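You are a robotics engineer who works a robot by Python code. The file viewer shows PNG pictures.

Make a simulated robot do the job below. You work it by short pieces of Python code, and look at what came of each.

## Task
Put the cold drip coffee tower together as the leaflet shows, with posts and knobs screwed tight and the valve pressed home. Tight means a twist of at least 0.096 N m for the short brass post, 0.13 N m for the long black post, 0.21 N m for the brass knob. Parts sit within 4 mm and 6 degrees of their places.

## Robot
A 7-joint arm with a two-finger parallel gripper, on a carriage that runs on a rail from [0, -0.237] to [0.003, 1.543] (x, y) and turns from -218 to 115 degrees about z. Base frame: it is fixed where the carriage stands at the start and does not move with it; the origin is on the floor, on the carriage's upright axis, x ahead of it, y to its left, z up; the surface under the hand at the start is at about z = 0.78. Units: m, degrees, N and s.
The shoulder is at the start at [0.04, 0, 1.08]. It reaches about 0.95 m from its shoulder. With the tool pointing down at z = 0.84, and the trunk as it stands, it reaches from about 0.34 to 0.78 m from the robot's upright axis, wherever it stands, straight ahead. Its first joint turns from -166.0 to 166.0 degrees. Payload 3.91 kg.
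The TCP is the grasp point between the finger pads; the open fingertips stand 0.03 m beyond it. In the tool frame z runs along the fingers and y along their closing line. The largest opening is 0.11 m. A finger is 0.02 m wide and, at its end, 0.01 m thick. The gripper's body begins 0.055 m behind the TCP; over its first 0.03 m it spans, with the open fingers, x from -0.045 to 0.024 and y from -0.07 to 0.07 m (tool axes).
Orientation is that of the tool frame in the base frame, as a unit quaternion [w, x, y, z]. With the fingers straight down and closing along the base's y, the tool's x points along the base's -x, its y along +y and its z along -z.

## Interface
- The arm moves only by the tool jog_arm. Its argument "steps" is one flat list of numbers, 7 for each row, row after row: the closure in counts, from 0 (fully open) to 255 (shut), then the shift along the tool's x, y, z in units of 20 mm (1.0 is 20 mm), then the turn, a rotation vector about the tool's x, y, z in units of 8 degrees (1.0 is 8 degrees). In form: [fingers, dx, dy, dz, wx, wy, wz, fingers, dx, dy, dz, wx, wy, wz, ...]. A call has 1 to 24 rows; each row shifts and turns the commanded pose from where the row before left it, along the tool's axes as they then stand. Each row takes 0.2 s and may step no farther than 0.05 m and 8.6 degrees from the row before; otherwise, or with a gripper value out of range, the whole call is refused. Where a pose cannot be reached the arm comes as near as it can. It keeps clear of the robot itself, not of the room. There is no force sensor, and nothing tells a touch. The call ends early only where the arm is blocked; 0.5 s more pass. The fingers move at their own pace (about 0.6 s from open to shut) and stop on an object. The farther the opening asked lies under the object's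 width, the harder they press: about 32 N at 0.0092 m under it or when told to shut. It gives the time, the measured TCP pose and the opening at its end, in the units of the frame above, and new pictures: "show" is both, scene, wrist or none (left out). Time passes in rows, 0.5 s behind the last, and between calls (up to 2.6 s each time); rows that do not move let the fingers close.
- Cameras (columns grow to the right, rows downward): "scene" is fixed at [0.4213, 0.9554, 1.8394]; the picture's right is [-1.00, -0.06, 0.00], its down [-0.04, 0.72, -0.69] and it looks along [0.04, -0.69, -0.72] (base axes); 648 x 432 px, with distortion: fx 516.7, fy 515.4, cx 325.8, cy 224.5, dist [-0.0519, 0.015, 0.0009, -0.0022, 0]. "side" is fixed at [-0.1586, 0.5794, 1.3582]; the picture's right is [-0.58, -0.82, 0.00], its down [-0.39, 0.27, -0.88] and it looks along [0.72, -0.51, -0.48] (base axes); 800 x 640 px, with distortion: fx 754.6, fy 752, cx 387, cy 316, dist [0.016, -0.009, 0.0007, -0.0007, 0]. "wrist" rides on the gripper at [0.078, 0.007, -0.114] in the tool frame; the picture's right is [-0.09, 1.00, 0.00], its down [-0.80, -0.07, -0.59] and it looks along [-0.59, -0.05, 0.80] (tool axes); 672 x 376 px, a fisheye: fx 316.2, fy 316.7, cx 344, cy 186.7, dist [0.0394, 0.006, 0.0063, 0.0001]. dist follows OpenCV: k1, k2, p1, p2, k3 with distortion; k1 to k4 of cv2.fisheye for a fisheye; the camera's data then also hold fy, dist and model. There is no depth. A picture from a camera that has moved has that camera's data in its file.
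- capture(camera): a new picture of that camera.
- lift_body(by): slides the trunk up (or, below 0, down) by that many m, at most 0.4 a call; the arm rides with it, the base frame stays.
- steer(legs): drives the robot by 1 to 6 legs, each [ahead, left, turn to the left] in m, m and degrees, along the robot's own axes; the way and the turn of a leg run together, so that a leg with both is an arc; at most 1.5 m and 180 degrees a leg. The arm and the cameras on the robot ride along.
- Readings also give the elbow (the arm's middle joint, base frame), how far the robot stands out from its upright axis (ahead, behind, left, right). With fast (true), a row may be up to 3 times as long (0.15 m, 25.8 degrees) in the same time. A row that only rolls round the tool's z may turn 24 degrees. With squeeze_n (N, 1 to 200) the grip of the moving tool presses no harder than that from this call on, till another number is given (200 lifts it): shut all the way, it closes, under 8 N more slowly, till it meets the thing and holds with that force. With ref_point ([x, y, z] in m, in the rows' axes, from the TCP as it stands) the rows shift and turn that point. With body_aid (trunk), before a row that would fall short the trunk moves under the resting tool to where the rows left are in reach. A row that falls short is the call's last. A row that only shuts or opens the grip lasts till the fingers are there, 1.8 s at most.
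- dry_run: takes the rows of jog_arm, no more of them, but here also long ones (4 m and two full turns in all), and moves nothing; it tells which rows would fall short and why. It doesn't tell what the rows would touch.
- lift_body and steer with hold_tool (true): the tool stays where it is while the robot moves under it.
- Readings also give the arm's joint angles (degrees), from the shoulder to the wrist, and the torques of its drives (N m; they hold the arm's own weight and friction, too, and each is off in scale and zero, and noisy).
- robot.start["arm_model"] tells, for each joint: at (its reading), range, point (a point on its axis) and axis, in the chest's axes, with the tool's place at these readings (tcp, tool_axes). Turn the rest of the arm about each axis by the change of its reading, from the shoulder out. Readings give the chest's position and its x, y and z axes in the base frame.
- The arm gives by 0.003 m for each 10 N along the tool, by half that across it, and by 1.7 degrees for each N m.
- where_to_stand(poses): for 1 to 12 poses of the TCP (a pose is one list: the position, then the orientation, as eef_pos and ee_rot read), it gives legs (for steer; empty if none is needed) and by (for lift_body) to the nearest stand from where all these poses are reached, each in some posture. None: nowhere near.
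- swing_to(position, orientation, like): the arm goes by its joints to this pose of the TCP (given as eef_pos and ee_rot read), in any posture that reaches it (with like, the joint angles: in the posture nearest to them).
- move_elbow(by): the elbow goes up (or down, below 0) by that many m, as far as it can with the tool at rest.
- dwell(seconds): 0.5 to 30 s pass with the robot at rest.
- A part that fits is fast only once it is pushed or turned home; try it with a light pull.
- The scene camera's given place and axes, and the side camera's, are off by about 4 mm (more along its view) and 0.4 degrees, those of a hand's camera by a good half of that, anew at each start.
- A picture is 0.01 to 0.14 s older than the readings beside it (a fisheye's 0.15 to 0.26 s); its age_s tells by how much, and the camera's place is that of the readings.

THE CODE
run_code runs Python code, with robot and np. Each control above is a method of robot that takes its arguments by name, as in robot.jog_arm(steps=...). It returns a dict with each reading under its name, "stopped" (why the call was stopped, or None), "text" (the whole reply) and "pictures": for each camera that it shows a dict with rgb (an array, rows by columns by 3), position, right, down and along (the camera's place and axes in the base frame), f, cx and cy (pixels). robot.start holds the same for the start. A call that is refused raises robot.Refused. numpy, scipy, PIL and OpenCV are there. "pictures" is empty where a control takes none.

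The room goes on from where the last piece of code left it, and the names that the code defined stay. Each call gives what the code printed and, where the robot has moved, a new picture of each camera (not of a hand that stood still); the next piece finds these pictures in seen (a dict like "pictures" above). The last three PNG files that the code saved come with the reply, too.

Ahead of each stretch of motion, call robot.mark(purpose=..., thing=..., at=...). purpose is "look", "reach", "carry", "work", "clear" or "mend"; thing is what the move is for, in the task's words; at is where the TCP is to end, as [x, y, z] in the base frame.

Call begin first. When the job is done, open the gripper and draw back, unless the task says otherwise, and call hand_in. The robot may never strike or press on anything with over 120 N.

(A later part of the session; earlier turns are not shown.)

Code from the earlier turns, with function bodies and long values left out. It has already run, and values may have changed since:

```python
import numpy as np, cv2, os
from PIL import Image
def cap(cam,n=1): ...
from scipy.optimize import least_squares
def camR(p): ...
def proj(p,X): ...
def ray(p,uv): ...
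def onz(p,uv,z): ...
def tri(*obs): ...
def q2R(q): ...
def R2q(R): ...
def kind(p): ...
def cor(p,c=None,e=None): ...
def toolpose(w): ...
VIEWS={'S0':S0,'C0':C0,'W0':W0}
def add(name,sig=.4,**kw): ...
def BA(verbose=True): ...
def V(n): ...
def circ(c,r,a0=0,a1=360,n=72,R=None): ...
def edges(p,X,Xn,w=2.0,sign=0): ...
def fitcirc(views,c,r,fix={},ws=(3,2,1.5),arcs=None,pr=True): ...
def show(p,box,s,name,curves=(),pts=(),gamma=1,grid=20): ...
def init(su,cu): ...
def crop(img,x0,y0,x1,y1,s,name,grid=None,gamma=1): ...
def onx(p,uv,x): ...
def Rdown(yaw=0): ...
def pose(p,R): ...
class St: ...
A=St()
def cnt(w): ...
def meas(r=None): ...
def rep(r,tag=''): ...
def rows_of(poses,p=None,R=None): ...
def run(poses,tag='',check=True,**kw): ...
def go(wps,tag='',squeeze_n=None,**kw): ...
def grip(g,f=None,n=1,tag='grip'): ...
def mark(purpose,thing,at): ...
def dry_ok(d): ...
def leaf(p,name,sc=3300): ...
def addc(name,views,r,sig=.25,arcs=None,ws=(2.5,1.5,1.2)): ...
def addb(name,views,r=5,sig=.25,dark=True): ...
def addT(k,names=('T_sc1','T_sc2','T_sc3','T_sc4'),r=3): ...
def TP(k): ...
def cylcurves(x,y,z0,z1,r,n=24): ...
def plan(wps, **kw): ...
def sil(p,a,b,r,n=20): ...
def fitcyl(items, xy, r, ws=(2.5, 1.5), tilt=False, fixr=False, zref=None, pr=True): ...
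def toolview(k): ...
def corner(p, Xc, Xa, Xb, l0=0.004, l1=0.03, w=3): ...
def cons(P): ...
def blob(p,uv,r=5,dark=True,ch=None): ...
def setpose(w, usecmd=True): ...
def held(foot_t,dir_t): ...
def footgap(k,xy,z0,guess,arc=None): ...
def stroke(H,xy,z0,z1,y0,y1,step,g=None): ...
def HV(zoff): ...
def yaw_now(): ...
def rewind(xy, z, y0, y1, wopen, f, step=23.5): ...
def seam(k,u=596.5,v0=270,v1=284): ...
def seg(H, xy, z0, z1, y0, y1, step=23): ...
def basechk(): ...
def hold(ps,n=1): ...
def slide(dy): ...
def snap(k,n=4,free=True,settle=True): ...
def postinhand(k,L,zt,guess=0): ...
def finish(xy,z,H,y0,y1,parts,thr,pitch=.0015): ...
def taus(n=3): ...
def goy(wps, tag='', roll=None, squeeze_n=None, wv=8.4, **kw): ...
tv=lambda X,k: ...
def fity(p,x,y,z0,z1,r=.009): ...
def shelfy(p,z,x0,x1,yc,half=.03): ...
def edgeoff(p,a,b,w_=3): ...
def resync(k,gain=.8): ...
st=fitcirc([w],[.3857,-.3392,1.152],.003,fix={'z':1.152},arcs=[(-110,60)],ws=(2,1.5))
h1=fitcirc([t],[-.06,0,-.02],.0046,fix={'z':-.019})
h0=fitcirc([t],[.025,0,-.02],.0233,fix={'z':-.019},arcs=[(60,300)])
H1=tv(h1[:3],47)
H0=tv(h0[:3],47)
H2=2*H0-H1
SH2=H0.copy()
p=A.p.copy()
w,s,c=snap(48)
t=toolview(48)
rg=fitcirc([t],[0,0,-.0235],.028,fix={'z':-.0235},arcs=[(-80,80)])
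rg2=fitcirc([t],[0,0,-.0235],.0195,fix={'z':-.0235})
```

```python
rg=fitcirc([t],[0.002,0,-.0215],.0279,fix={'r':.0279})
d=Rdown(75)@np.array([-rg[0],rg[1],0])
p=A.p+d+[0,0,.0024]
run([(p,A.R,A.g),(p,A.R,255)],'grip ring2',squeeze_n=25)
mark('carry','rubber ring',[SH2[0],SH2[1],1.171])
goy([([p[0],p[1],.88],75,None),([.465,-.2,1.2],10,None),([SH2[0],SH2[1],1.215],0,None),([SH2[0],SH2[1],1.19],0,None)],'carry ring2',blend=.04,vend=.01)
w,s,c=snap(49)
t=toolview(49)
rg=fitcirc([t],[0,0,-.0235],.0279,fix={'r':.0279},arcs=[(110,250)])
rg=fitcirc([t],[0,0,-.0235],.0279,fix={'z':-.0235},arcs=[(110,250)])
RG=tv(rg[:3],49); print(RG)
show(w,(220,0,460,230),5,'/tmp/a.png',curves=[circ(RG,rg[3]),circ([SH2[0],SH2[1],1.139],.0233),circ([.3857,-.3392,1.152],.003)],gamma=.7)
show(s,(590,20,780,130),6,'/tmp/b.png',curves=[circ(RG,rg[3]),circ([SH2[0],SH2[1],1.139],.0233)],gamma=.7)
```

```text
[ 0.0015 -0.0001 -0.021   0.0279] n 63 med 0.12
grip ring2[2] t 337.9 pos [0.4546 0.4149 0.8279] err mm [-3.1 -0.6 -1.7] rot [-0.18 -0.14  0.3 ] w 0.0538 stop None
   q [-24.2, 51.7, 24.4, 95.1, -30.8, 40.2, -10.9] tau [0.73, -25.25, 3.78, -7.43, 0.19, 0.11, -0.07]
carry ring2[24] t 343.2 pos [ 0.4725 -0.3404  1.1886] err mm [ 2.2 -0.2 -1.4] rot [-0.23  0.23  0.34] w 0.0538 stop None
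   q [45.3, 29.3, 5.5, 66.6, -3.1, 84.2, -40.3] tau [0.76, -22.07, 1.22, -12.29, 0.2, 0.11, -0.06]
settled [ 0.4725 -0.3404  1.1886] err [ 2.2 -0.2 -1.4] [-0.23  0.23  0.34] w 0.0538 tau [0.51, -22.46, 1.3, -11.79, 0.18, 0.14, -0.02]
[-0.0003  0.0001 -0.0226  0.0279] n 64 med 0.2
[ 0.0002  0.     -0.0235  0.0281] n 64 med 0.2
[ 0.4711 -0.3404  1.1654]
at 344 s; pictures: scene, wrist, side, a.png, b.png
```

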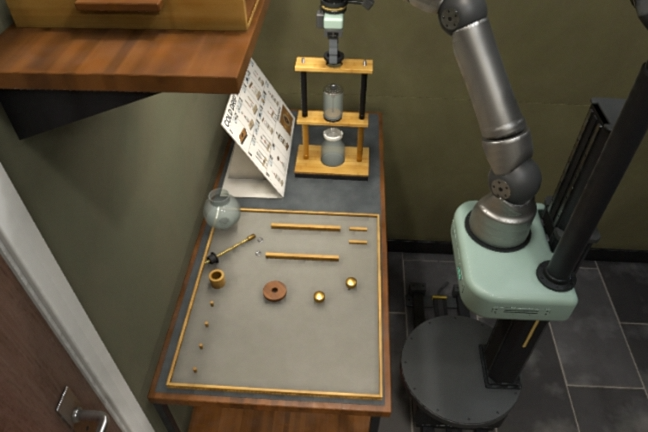

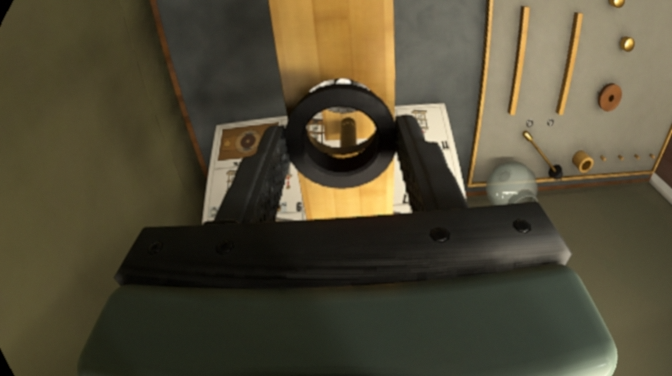

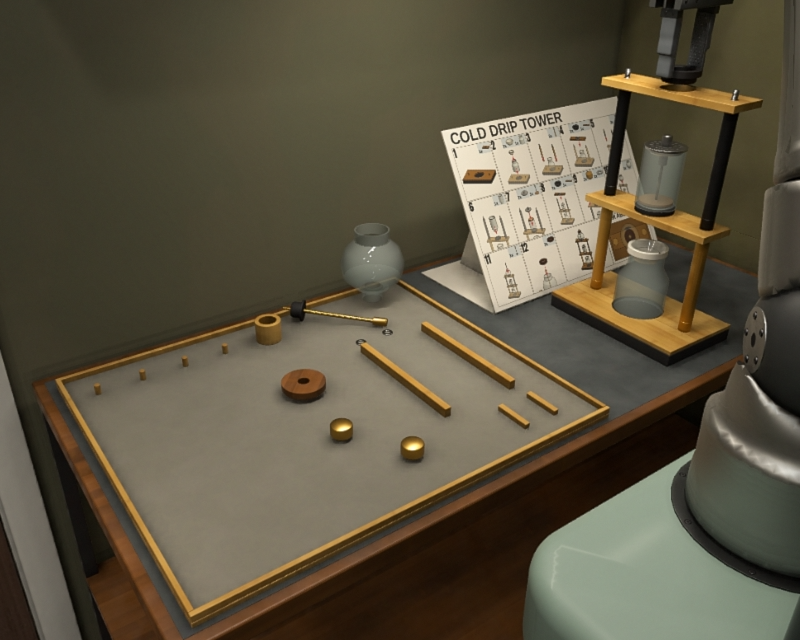

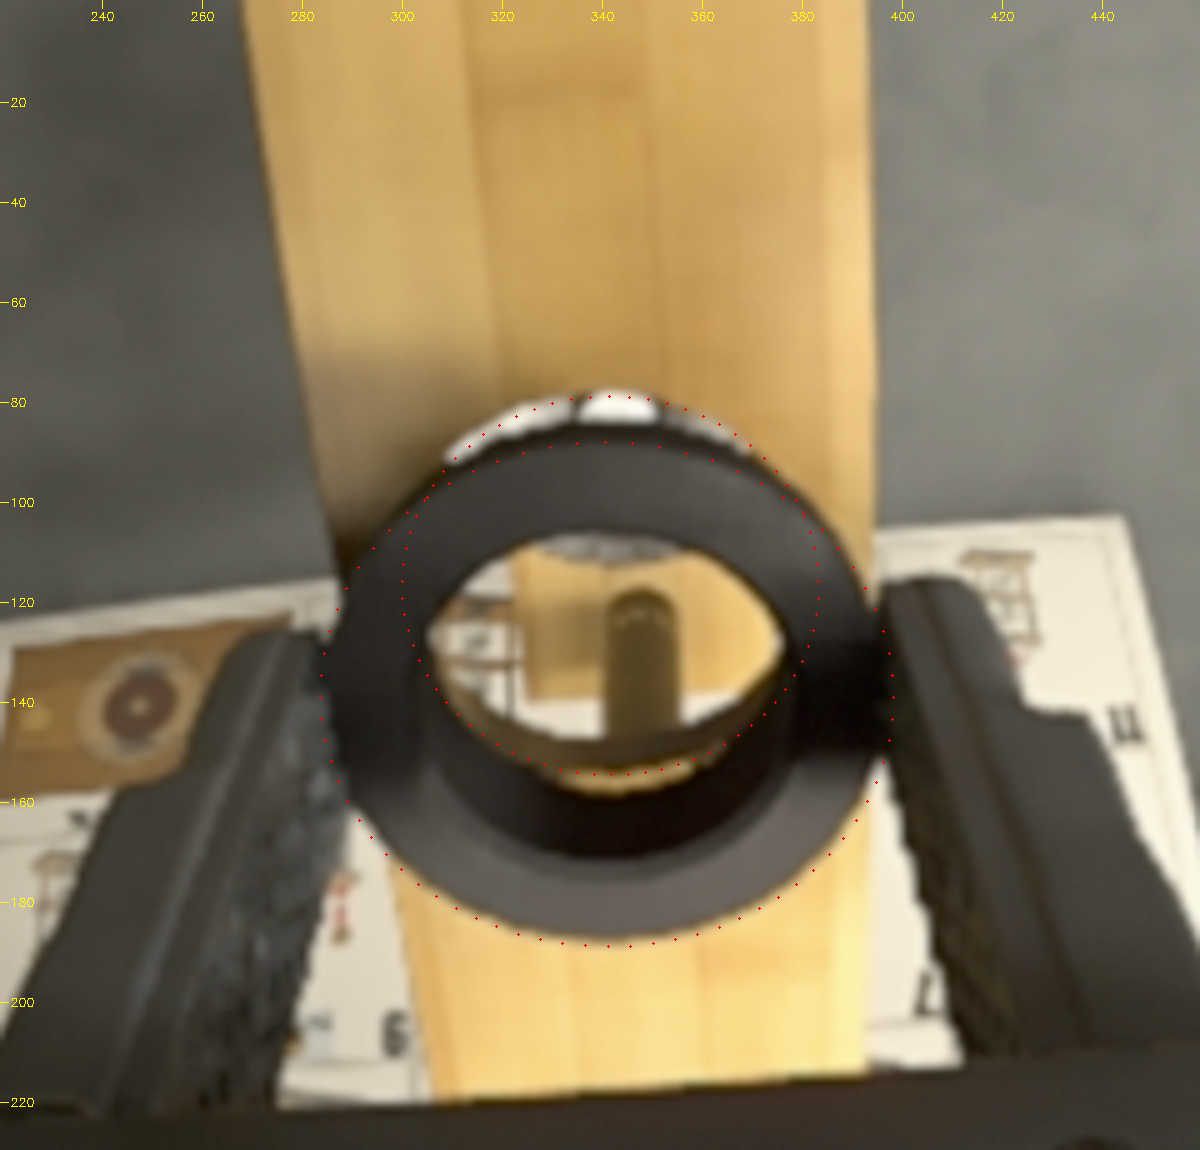

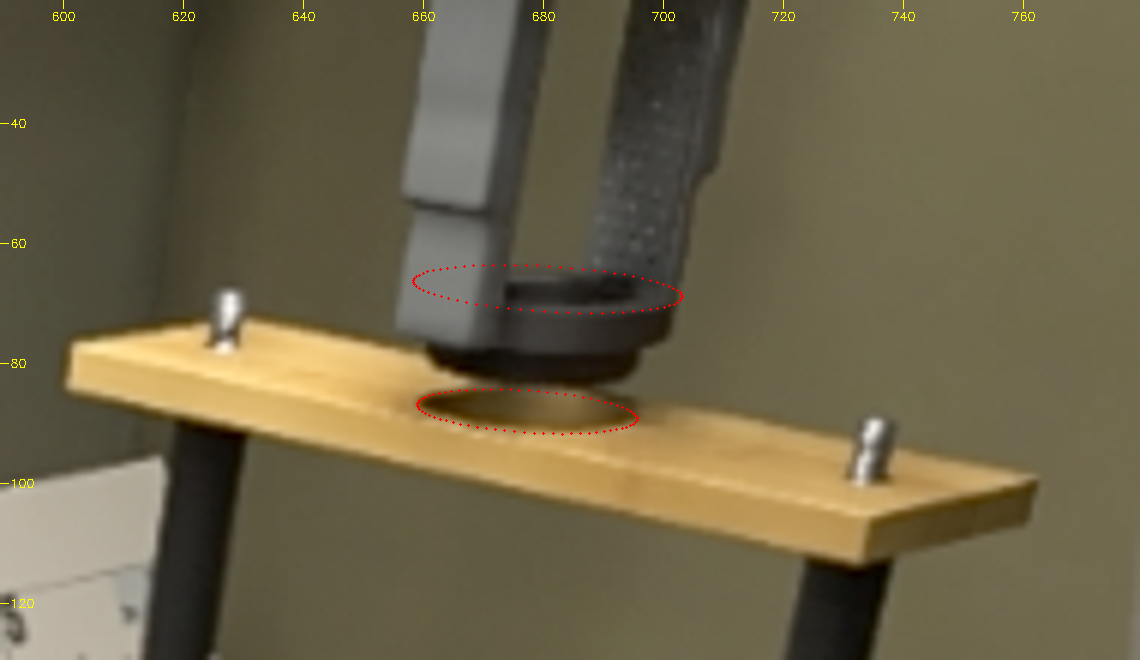

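```python
w=V('W49'); s=V('S49')
ho=fitcirc([w],[SH2[0],SH2[1],1.139],.0233,fix={'z':1.139,'r':.0233},arcs=[(140,215)],ws=(2,1.5))
print(edgeoff(w,[.41,-.3395+.03,1.139],[.44,-.3399+.03,1.139]),edgeoff(w,[.41,-.3395-.03,1.139],[.44,-.3399-.03,1.139]))
ho2=fitcirc([s],[SH2[0],SH2[1],1.139],.0233,fix={'z':1.139,'r':.0233},ws=(1.5,1))
rg=fitcirc([toolview(49)],[0,0,-.0235],.0279,fix={'z':-.0235},arcs=[(-70,70)])
print(tv(rg[:3],49))
rg=fitcirc([toolview(49)],[0,0,-.031],.0279,fix={'z':-.031,'r':.0279},arcs=[(140,220)],ws=(2,1.5)); print(tv(rg[:3],49))
print(fity(s,.4711,-.3404,1.151,1.156,.0228))
for k in range(18,28):
    print(k,VIEWS['W%d'%k]['cmd'][0])
```

```text
[ 0.4699 -0.341   1.139   0.0233] n 63 med 0.17
[-0.01 -0.43] [ 0.   -0.26]
[ 0.4721 -0.3428  1.139   0.0233] n 65 med 0.17
[ 0.0002 -0.     -0.0235  0.0276] n 72 med 0.13
[ 0.4711 -0.3404  1.1654]
[ 0.0002  0.     -0.031   0.0279] n 72 med 0.18
[ 0.4711 -0.3404  1.1579]
(array([-0.19, -0.03]), array([-0.63, -0.12]))
18 [ 0.5557 -0.3419  0.9435]
19 [ 0.5557 -0.3419  0.9434]
20 [ 0.5557 -0.3419  0.9434]
21 [0.7412 0.4113 0.925 ]
22 [0.7445 0.4108 0.925 ]
23 [ 0.3845 -0.3374  0.977 ]
24 [ 0.3854 -0.3387  0.947 ]
25 [ 0.3958 -0.1985  0.8125]
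26 [ 0.4462 -0.3406  1.0125]
27 [0.3979 0.3052 0.8272]
at 344 s; pictures: none, as the robot has not moved
```

```python
p=A.p+[-.001,-.0002,0]
goy([([p[0],p[1],1.1835],0,None),([p[0],p[1],1.1698],0,None)],'seat ring2',v=.007,acc=.004,vend=.003,blend=.001)
w,s,c=snap(50)
rg=fitcirc([toolview(50)],[0,0,-.0235],.0279,fix={'z':-.0235},arcs=[(-70,70)])
RG=tv(rg[:3],50); print(RG)
show(s,(590,20,780,130),6,'/tmp/b.png',curves=[circ(RG,rg[3])],gamma=.7)
# washers, as seen earlier
ims=[]
for k in (44,45):
    v=V('W%d'%k); ims.append(show(v,(570,60,660,190),6,None,gamma=.8))
Image.fromarray(np.hstack(ims)).save('/tmp/a.png')
show(cor(cap('side',8)),(345,305,405,355),18,'/tmp/c.png')
```

```text
seat ring2[5] t 344.8 pos [ 0.4699 -0.3393  1.1709] err mm [0.6 1.1 1.1] rot [-0.46  0.11  0.23] w 0.0538 stop None
   q [45.4, 29.1, 5.4, 69.7, -3.0, 81.2, -40.3] tau [0.87, -17.85, 1.03, -7.68, 0.23, 0.08, -0.08]
settled [ 0.4699 -0.3393  1.1709] err [0.6 1.1 1.1] [-0.46  0.11  0.23] w 0.0538 tau [0.63, -17.99, 1.07, -8.41, 0.17, 0.18, -0.06]
[ 0.0002 -0.     -0.0235  0.0277] n 72 med 0.1
[ 0.4699 -0.3398  1.1471]
at 345 s; pictures: scene, wrist, side, b.png, a.png, c.png
```

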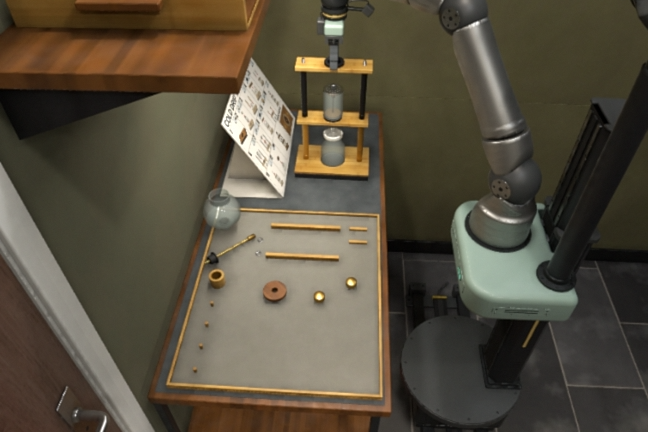

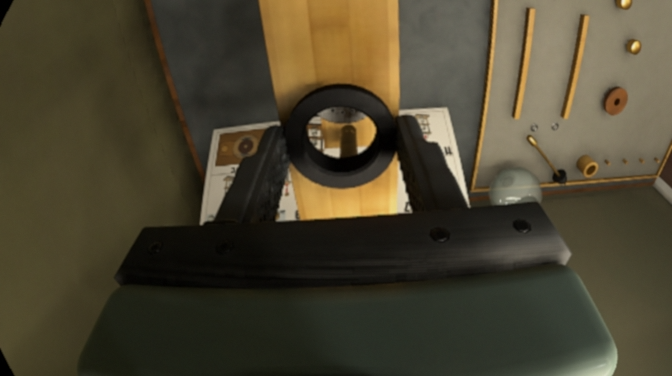

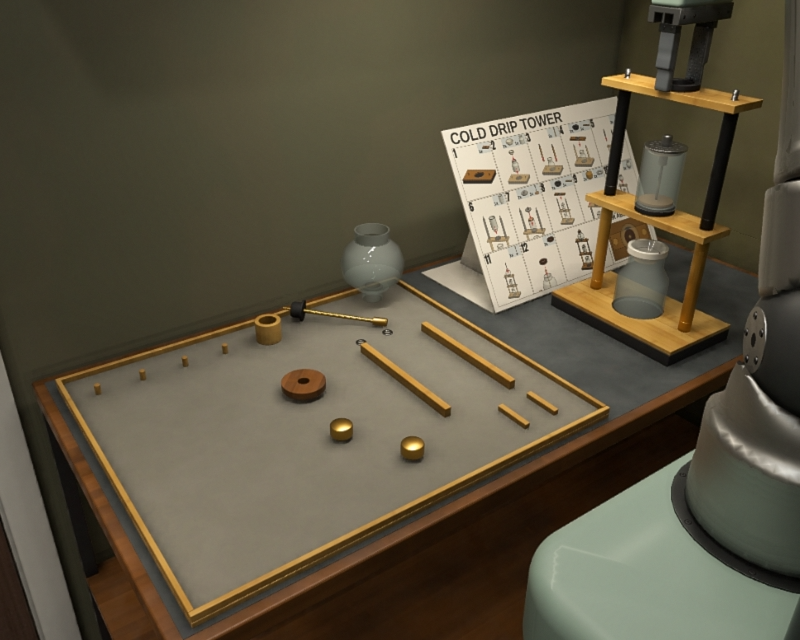

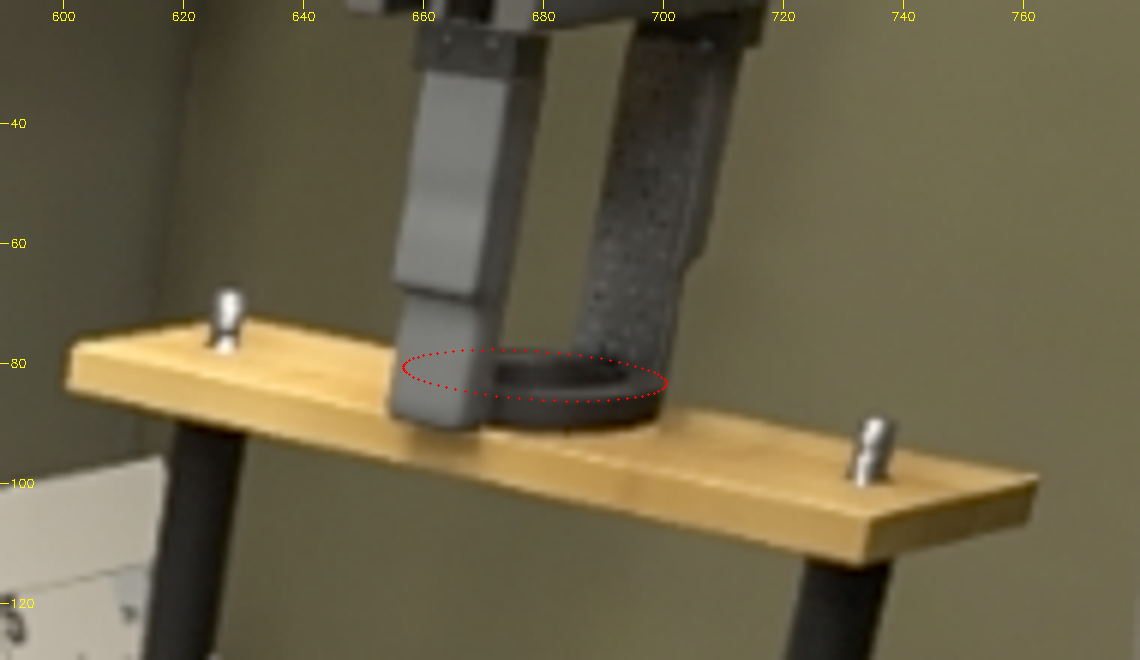

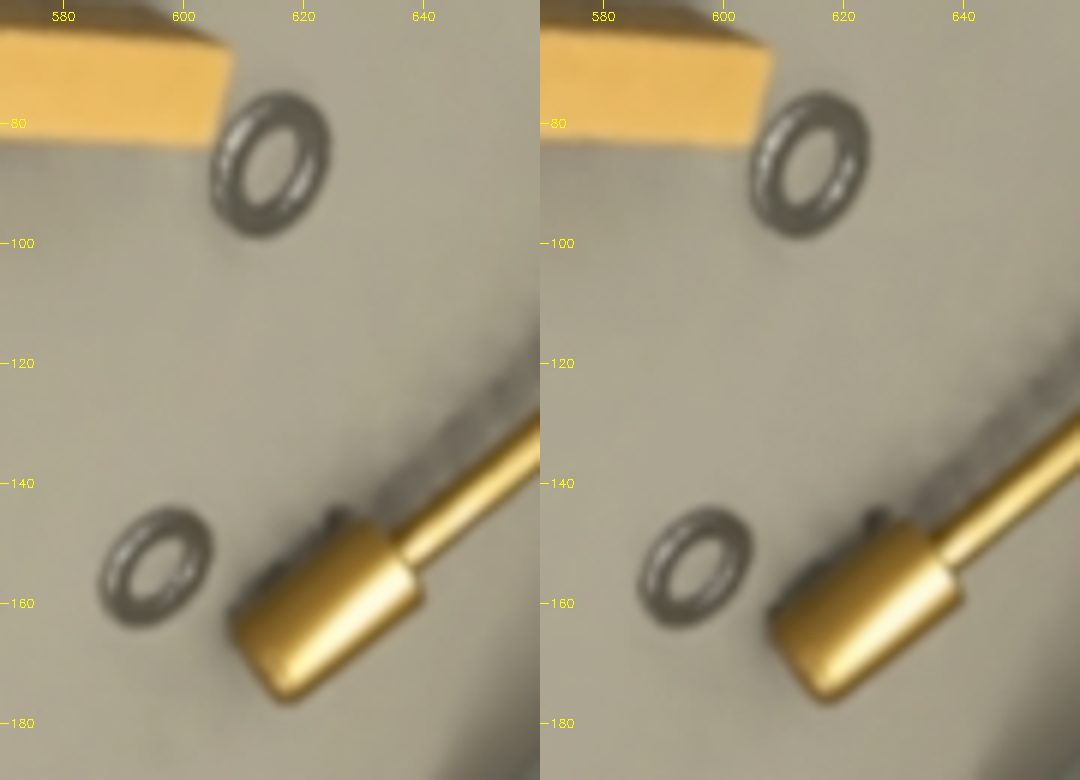

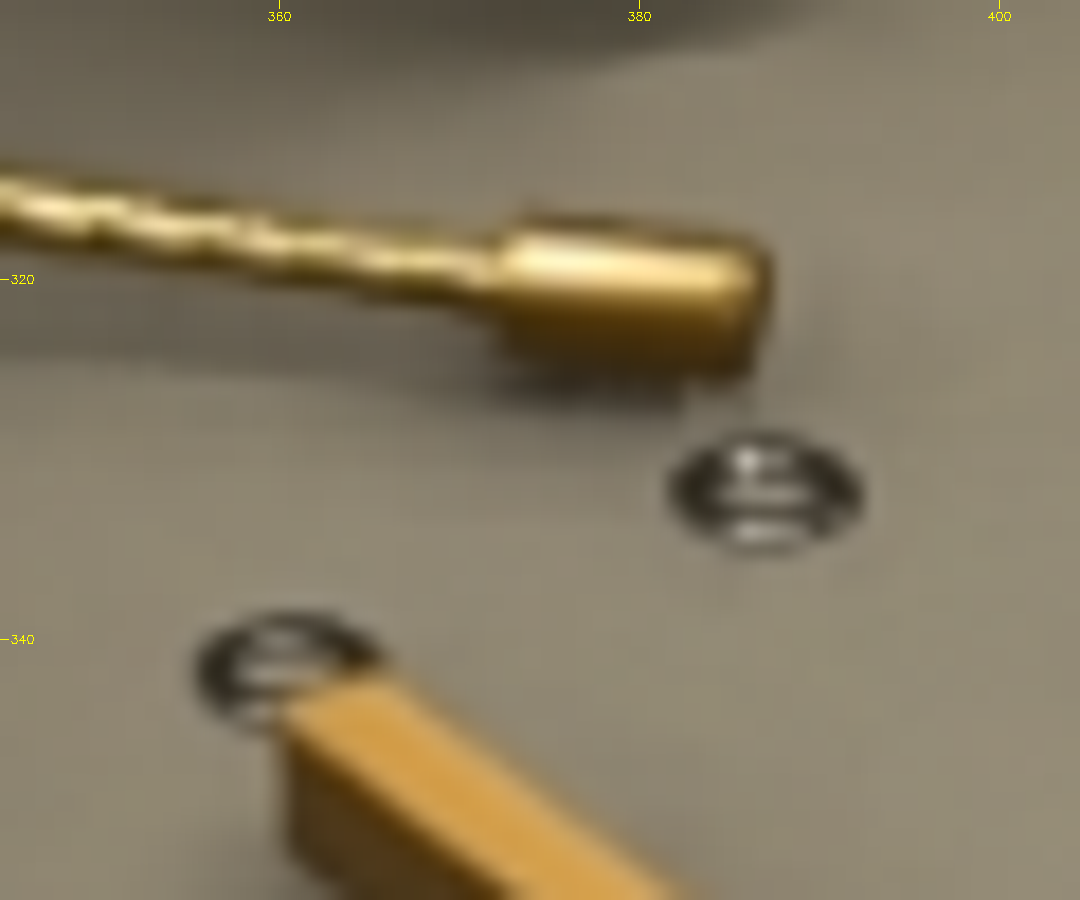

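```python
S8=cor(cap('side',10)); C8=cor(cap('scene',10)); w=V('W45')
W1=tri((w,(595.3,154.2)),(S8,(387.0,331.9)),(C8,blob(C8,(259.6,239.3),4)))
W2=tri((w,(614.4,87.0)),(S8,(360.5,342.0)),(C8,blob(C8,(257.6,252.8),4)))
print(W1,W2)
f1=fitcirc([w,S8],W1[0],.008,ws=(1.5,1,1)); f2=fitcirc([w],W2[0],.008,fix={'z':f1[2]},ws=(1.5,1,1))
i1=fitcirc([w],f1[:3],.0045,fix={'z':f1[2]},ws=(1,1))
# valve knob ends
K0=tri((w,(612.5,170.5)),(S8,(386.3,321.8))); K1=tri((w,(635.5,153)),(S8,(372.3,320.2))); print(K0,K1)
for uv in [(608,69),(605.5,84)]: print('slat end',onz(w,uv,.801))
# top view of the tray floor from the wrist picture
def ortho(p,x0,x1,y0,y1,z,res=.0002):
    xs=np.arange(x1,x0,-res); ys=np.arange(y1,y0,-res); X,Y=np.meshgrid(xs,ys,indexing='ij')
    uv=proj(p,np.stack([X.ravel(),Y.ravel(),np.full(X.size,z)],1)).astype(np.float32).reshape(*X.shape,2)
    im=cv2.remap(p['rgb'],uv[...,0],uv[...,1],cv2.INTER_CUBIC)
    for x in np.arange(np.ceil(x0*100)/100,x1,.01): r_=int((x1-x)/res); cv2.line(im,(0,r_),(8,r_),(255,255,0),1); cv2.putText(im,'%.2f'%x,(10,r_+4),cv2.FONT_HERSHEY_SIMPLEX,.4,(255,255,0),1)
    for y in np.arange(np.ceil(y0*100)/100,y1,.01): c_=int((y1-y)/res); cv2.line(im,(c_,0),(c_,8),(255,255,0),1); cv2.putText(im,'%.2f'%y,(c_-14,20),cv2.FONT_HERSHEY_SIMPLEX,.35,(255,255,0),1)
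    return im
Image.fromarray(ortho(w,.60,.74,-.06,.10,.789)).save('/tmp/a.png')
Image.fromarray(ortho(C8,.60,.82,-.1,.2,.792,.0003)).save('/tmp/b.png')
show(S8,(270,285,400,345),9,'/tmp/c.png')
```

```text
(array([0.6555, 0.0051, 0.7861]), [array([0.8, 0.9]), array([0.2, 0.1]), array([0. , 0.3])]) (array([0.6534, 0.0548, 0.7861]), [array([0.8, 0.8]), array([0. , 0.2]), array([0.1, 0.1])])
[0.654  0.0062 0.7874 0.008 ] n 115 med 0.16
[0.6528 0.0551 0.7874 0.0075] n 64 med 0.19
[0.6537 0.0063 0.7874 0.004 ] n 48 med 0.18
(array([ 0.6663, -0.0012,  0.7968]), [array([ 0.3, -0.1]), array([0.2, 0.1])]) (array([0.689 , 0.0093, 0.7926]), [array([0.3, 0. ]), array([0.1, 0.1])])
slat end [0.6281 0.0708 0.801 ]
slat end [0.6291 0.0621 0.801 ]
at 345 s; pictures: a.png, b.png, c.png
```

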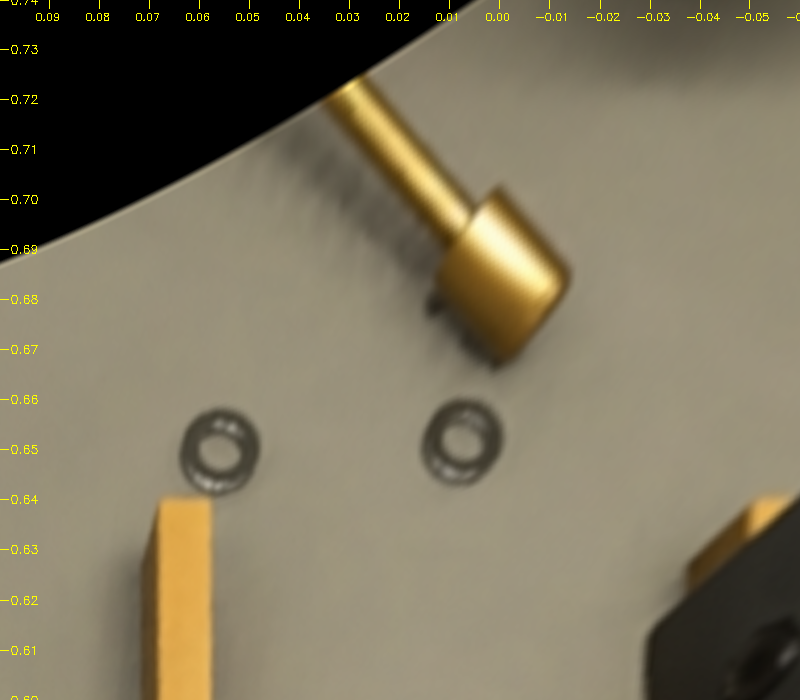

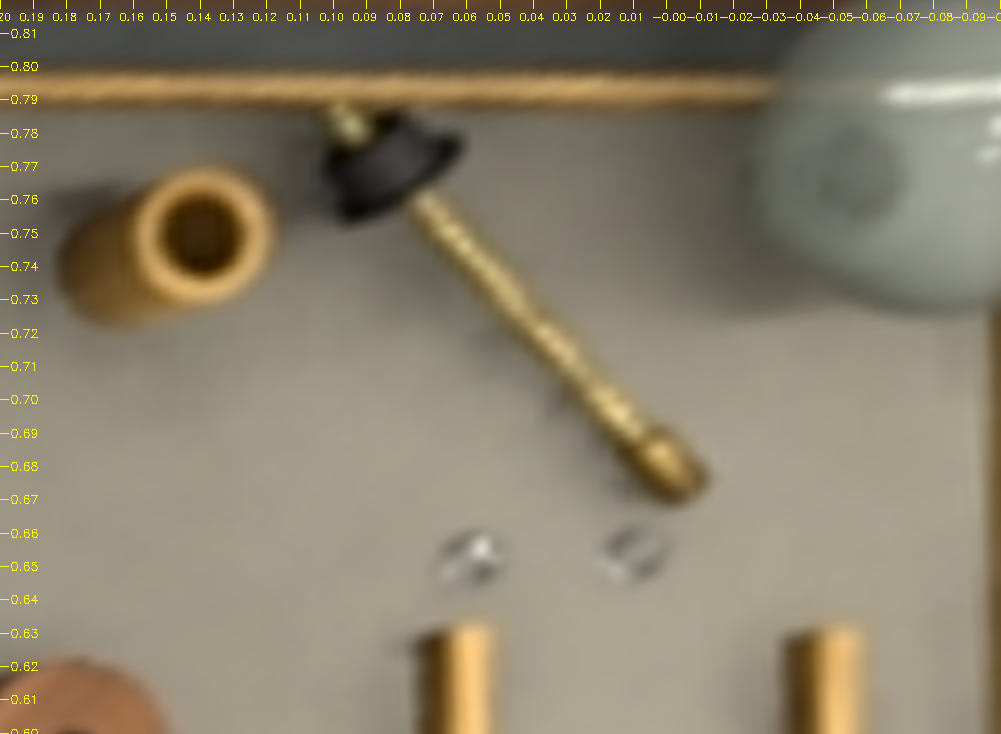

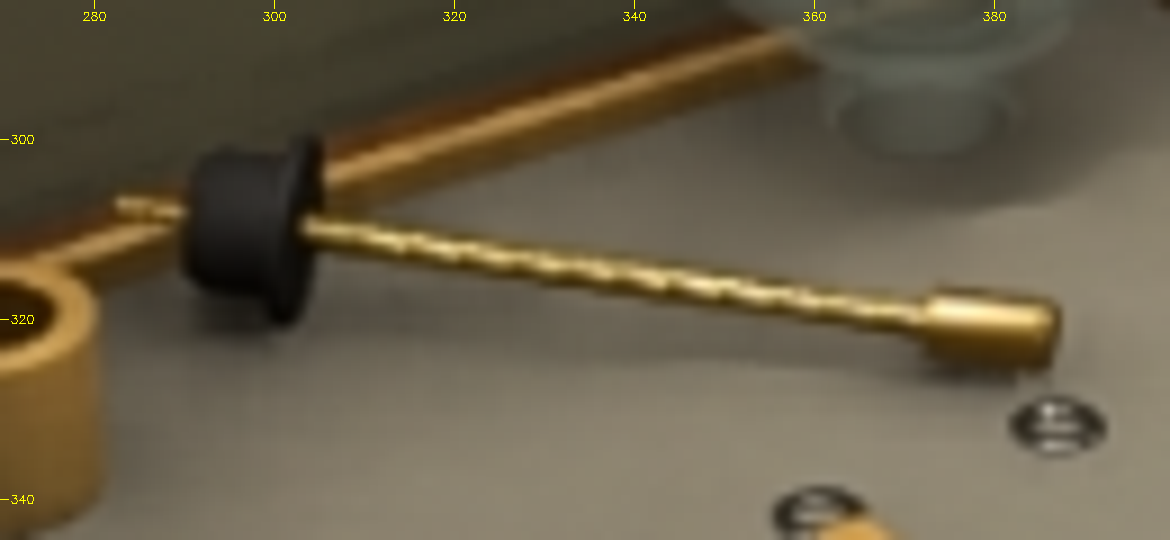

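```python
A.p[2]+=0; p=A.p.copy()
mark('clear','rubber ring',[p[0],p[1],1.2])
grip(cnt(.072),25)
goy([([p[0],p[1],1.2],0,None),([.49,-.265,1.195],-3,None)],'leave ring2',blend=.02,vend=.03)
WA=np.array([.6545,.0058])
mark('reach','washer',[*WA,.815])
goy([([.635,0,.93],-20,cnt(.027)),([*WA,.87],-20,None),([*WA,.819],-20,None)],'to washer1',blend=.03,acc=.03,vend=.008)
w,s,c=snap(51)
t=toolview(51); tp,tR=TP(51); print(tp)
zt=.7866-tp[2]
wo=fitcirc([t],[0,0,zt],.0078,fix={'z':zt}); wi=fitcirc([t],wo[:3],.0043,fix={'z':zt},ws=(2,1.5))
show(t,(270,60,410,180),8,'/tmp/a.png',curves=[circ(wo[:3],wo[3]),circ(wi[:3],wi[3])])
show(s,(345,290,425,355),14,'/tmp/b.png')
```

```text
grip[1] t 345.9 pos [ 0.4702 -0.3383  1.1674] err mm [ 0.9  2.1 -2.4] rot [-0.46  0.11  0.11] w 0.0717 stop None
   q [45.4, 29.1, 5.4, 70.2, -3.0, 80.7, -40.3] tau [0.52, -22.62, 1.34, -11.64, 0.14, 0.13, -0.05]
leave ring2[5] t 347.3 pos [ 0.4895 -0.2636  1.1928] err mm [-0.5  1.4 -2.2] rot [-0.23  0.01  0.36] w 0.0717 stop None
   q [39.0, 23.6, 6.2, 74.8, -2.7, 81.7, -30.4] tau [1.04, -20.21, 1.41, -12.4, 0.25, 0.24, -0.06]
to washer1[15] t 350.6 pos [0.6534 0.0068 0.8168] err mm [-1.1  1.  -2.2] rot [-0.02 -0.11  0.42] w 0.027 stop None
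   q [7.1, 56.9, 4.9, 79.5, -5.8, 43.8, 19.4] tau [0.4, -25.82, 0.97, -9.14, 0.13, -0.2, 0.0]
settled [0.6535 0.0068 0.8168] err [-1.   1.  -2.2] [0.  0.  0.3] w 0.027 tau [0.86, -26.19, 1.16, -8.97, 0.11, -0.1, -0.01]
[0.6539 0.0062 0.8184]
[ 0.0014  0.0003 -0.0318  0.0078] n 52 med 0.2
[ 0.0005  0.0006 -0.0318  0.0045] n 52 med 0.34
at 351 s; pictures: scene, wrist, side, a.png, b.png
```

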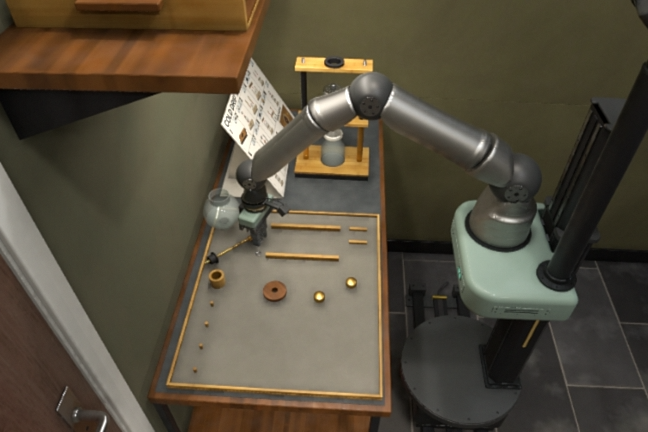

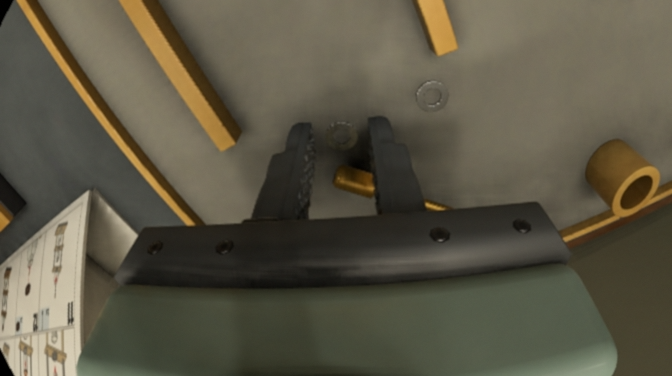

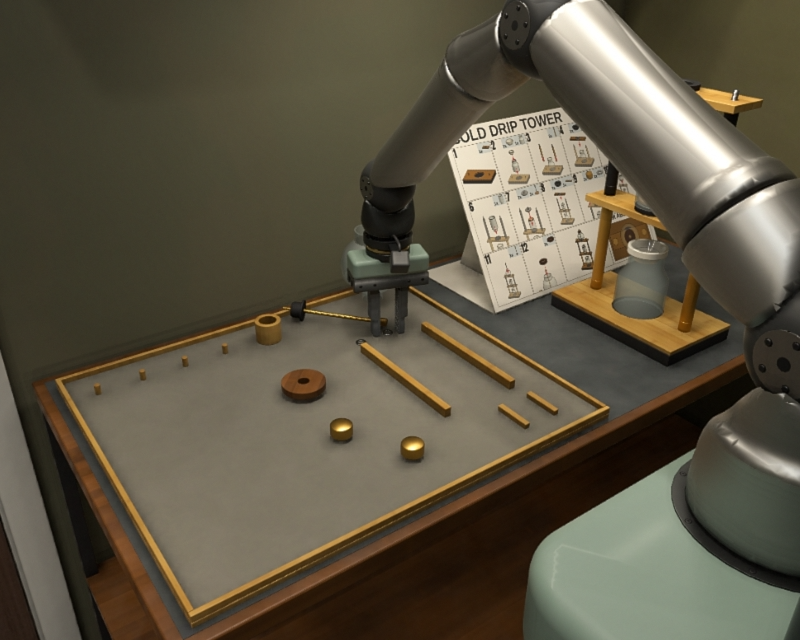

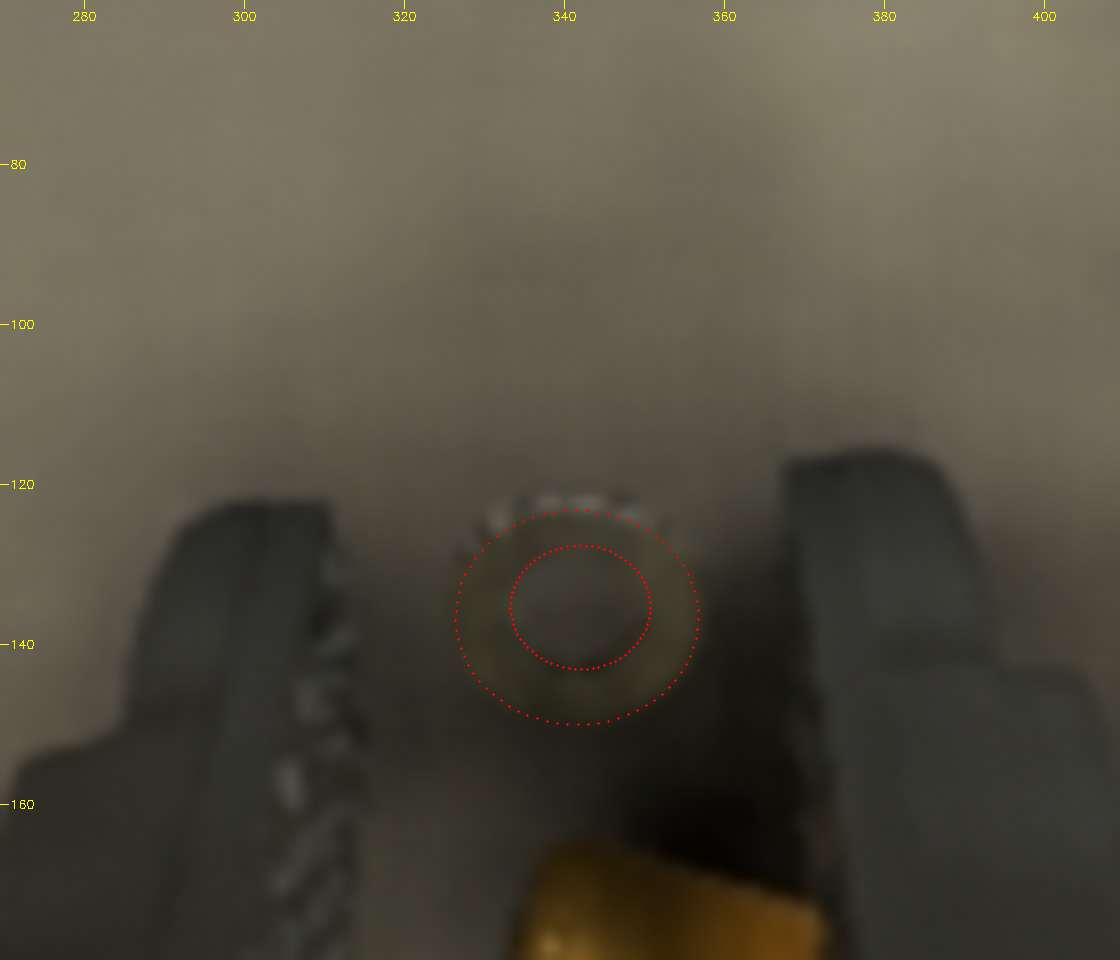

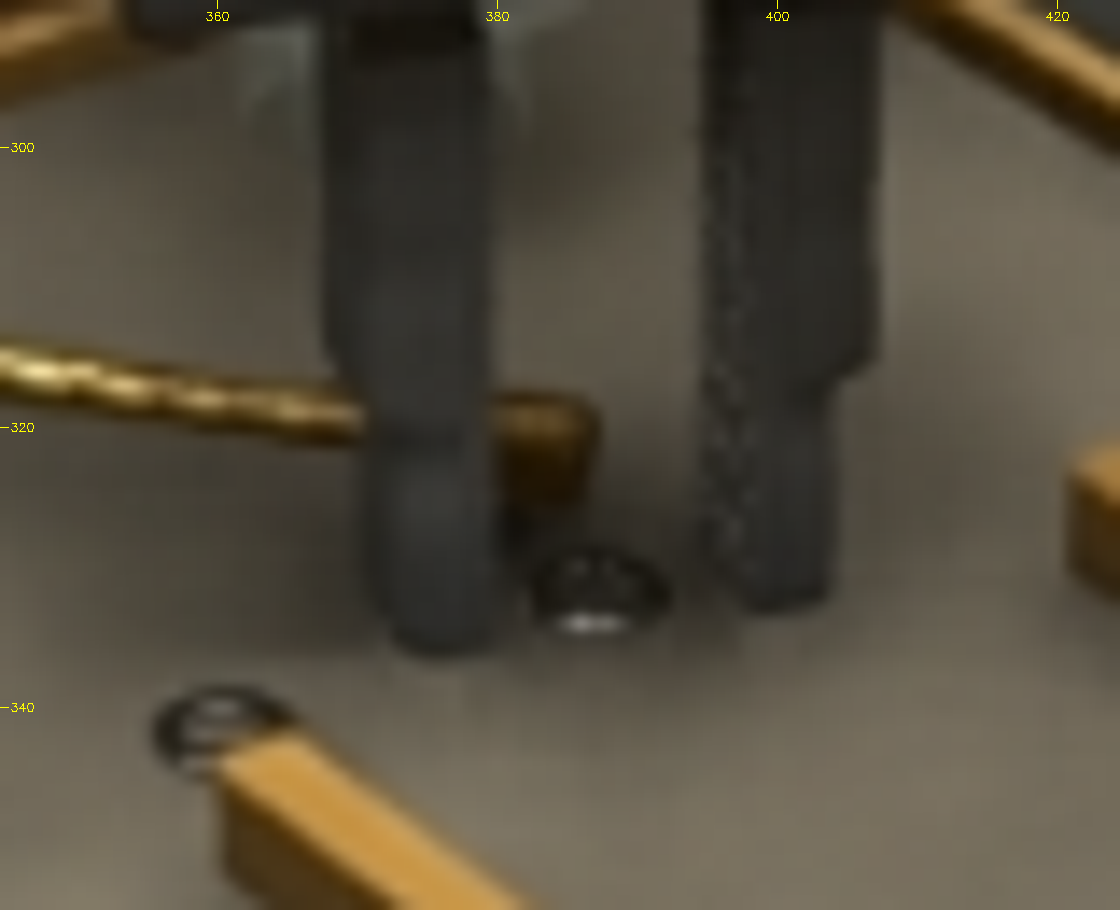

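```python
def grav():
    X=[];Y=[]
    for tag,p_,R_,r in A.log:
        if abs(R_[2,2]+1)>.01 or any(a in tag for a in('seat','press','screw','rewind','grip','tight')): continue
        X.append(gfeat(r)); Y.append([r['joint torques'][1],r['joint torques'][3]])
    X=np.array(X);Y=np.array(Y); out=[]
    for j in range(2):
        s_=least_squares(lambda b:X@b-Y[:,j],np.linalg.lstsq(X,Y[:,j],rcond=None)[0],loss='cauchy',f_scale=.3); out.append(s_.x); print('med',np.median(np.abs(s_.fun)),len(X))
    return np.array(out)
def gfeat(r):
    c0=np.array(r['chest position'])[:2]+[.04,0]; e=np.array(r['elbow'])[:2]-c0; p_=np.array(r['eef_pos'])[:2]-c0
    u=e/np.linalg.norm(e); v=(p_-e)/np.linalg.norm(p_-e)
    return [1,e@u,(p_-e)@u,np.linalg.norm(p_-e),r['elbow'][2]-r['chest position'][2],r['elbow'][2]-r['eef_pos'][2]]
GB=grav()
def load(r=None):
    r=r or A.r; f=gfeat(r); d=np.array([r['joint torques'][1],r['joint torques'][3]])-GB@f
    return np.round([d[0]/(f[1]+f[2]),d[1]/f[3]],1)
print('now',load(),'ring seated',load(VIEWS['W50']['r']),'ring hover',load(VIEWS['W49']['r']),'shelf seated',load(VIEWS['W47']['r']))
p=A.p+Rdown(-20)@np.array([-.0006,.0003,0])
goy([(p+[0,0,-.0028],-20,None)],'touch',v=.003,acc=.003)
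print(load())
```

```text
med 0.3144774258479135 62
med 0.27029737263782394 62
now [ 3.  -0.9] ring seated [ 8.1 10. ] ring hover [0.8 0.7] shelf seated [3.7 4. ]
touch[2] t 351.6 pos [0.6535 0.0069 0.8168] err mm [-1.7  1.   0.6] rot [-0.13 -0.09  0.3 ] w 0.0269 stop None
   q [7.0, 57.0, 4.8, 79.3, -5.9, 43.9, 19.5] tau [0.54, -21.25, 1.24, -7.05, 0.22, -0.28, -0.06]
[11.1  6.1]
at 352 s; pictures: scene, wrist, side
```

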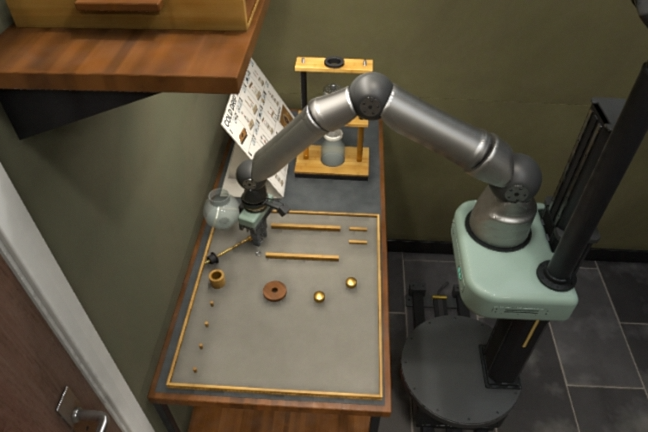

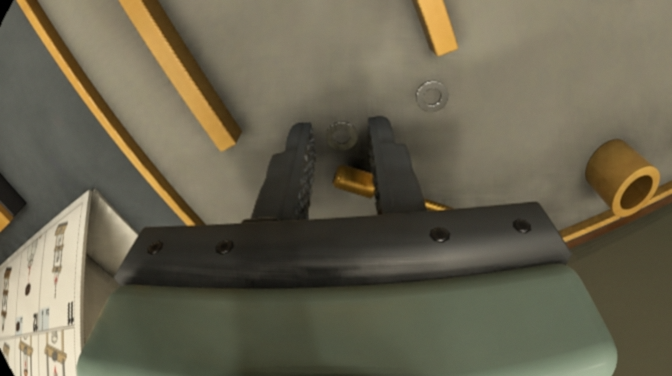

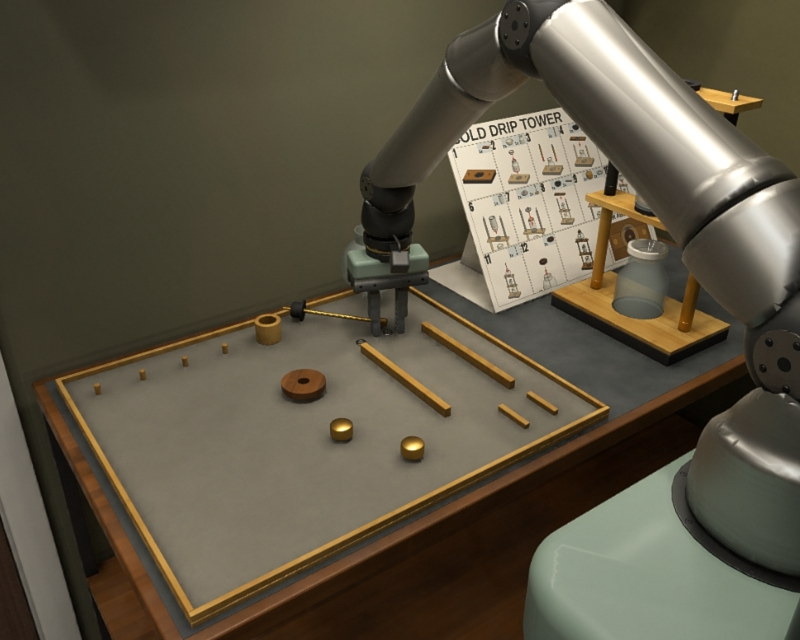

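```python
p=A.p.copy(); p[2]=.8193
run([(p,A.R,A.g),(p,A.R,255)],'grip washer1',squeeze_n=14)
w,s,c=snap(52); print(load())
t=toolview(52)
show(t,(290,90,390,170),11,'/tmp/a.png',curves=[circ([0,0,-.029],.0075)],gamma=.6)
show(s,(345,290,425,355),14,'/tmp/b.png',gamma=.7)
```

```text
grip washer1[2] t 352.7 pos [0.6537 0.0071 0.8168] err mm [-1.5  1.2 -2.5] rot [0.  0.  0.3] w 0.0149 stop None
   q [7.0, 56.9, 4.8, 79.3, -5.8, 44.0, 19.6] tau [0.56, -25.55, 1.39, -8.11, 0.17, 0.04, -0.01]
settled [0.6537 0.0071 0.8168] err [-1.5  1.2 -2.5] [0.  0.  0.3] w 0.0148 tau [0.53, -25.78, 1.42, -8.1, 0.18, 0.08, -0.04]
[3.7 2.3]
at 353 s; pictures: scene, wrist, side, a.png, b.png
```

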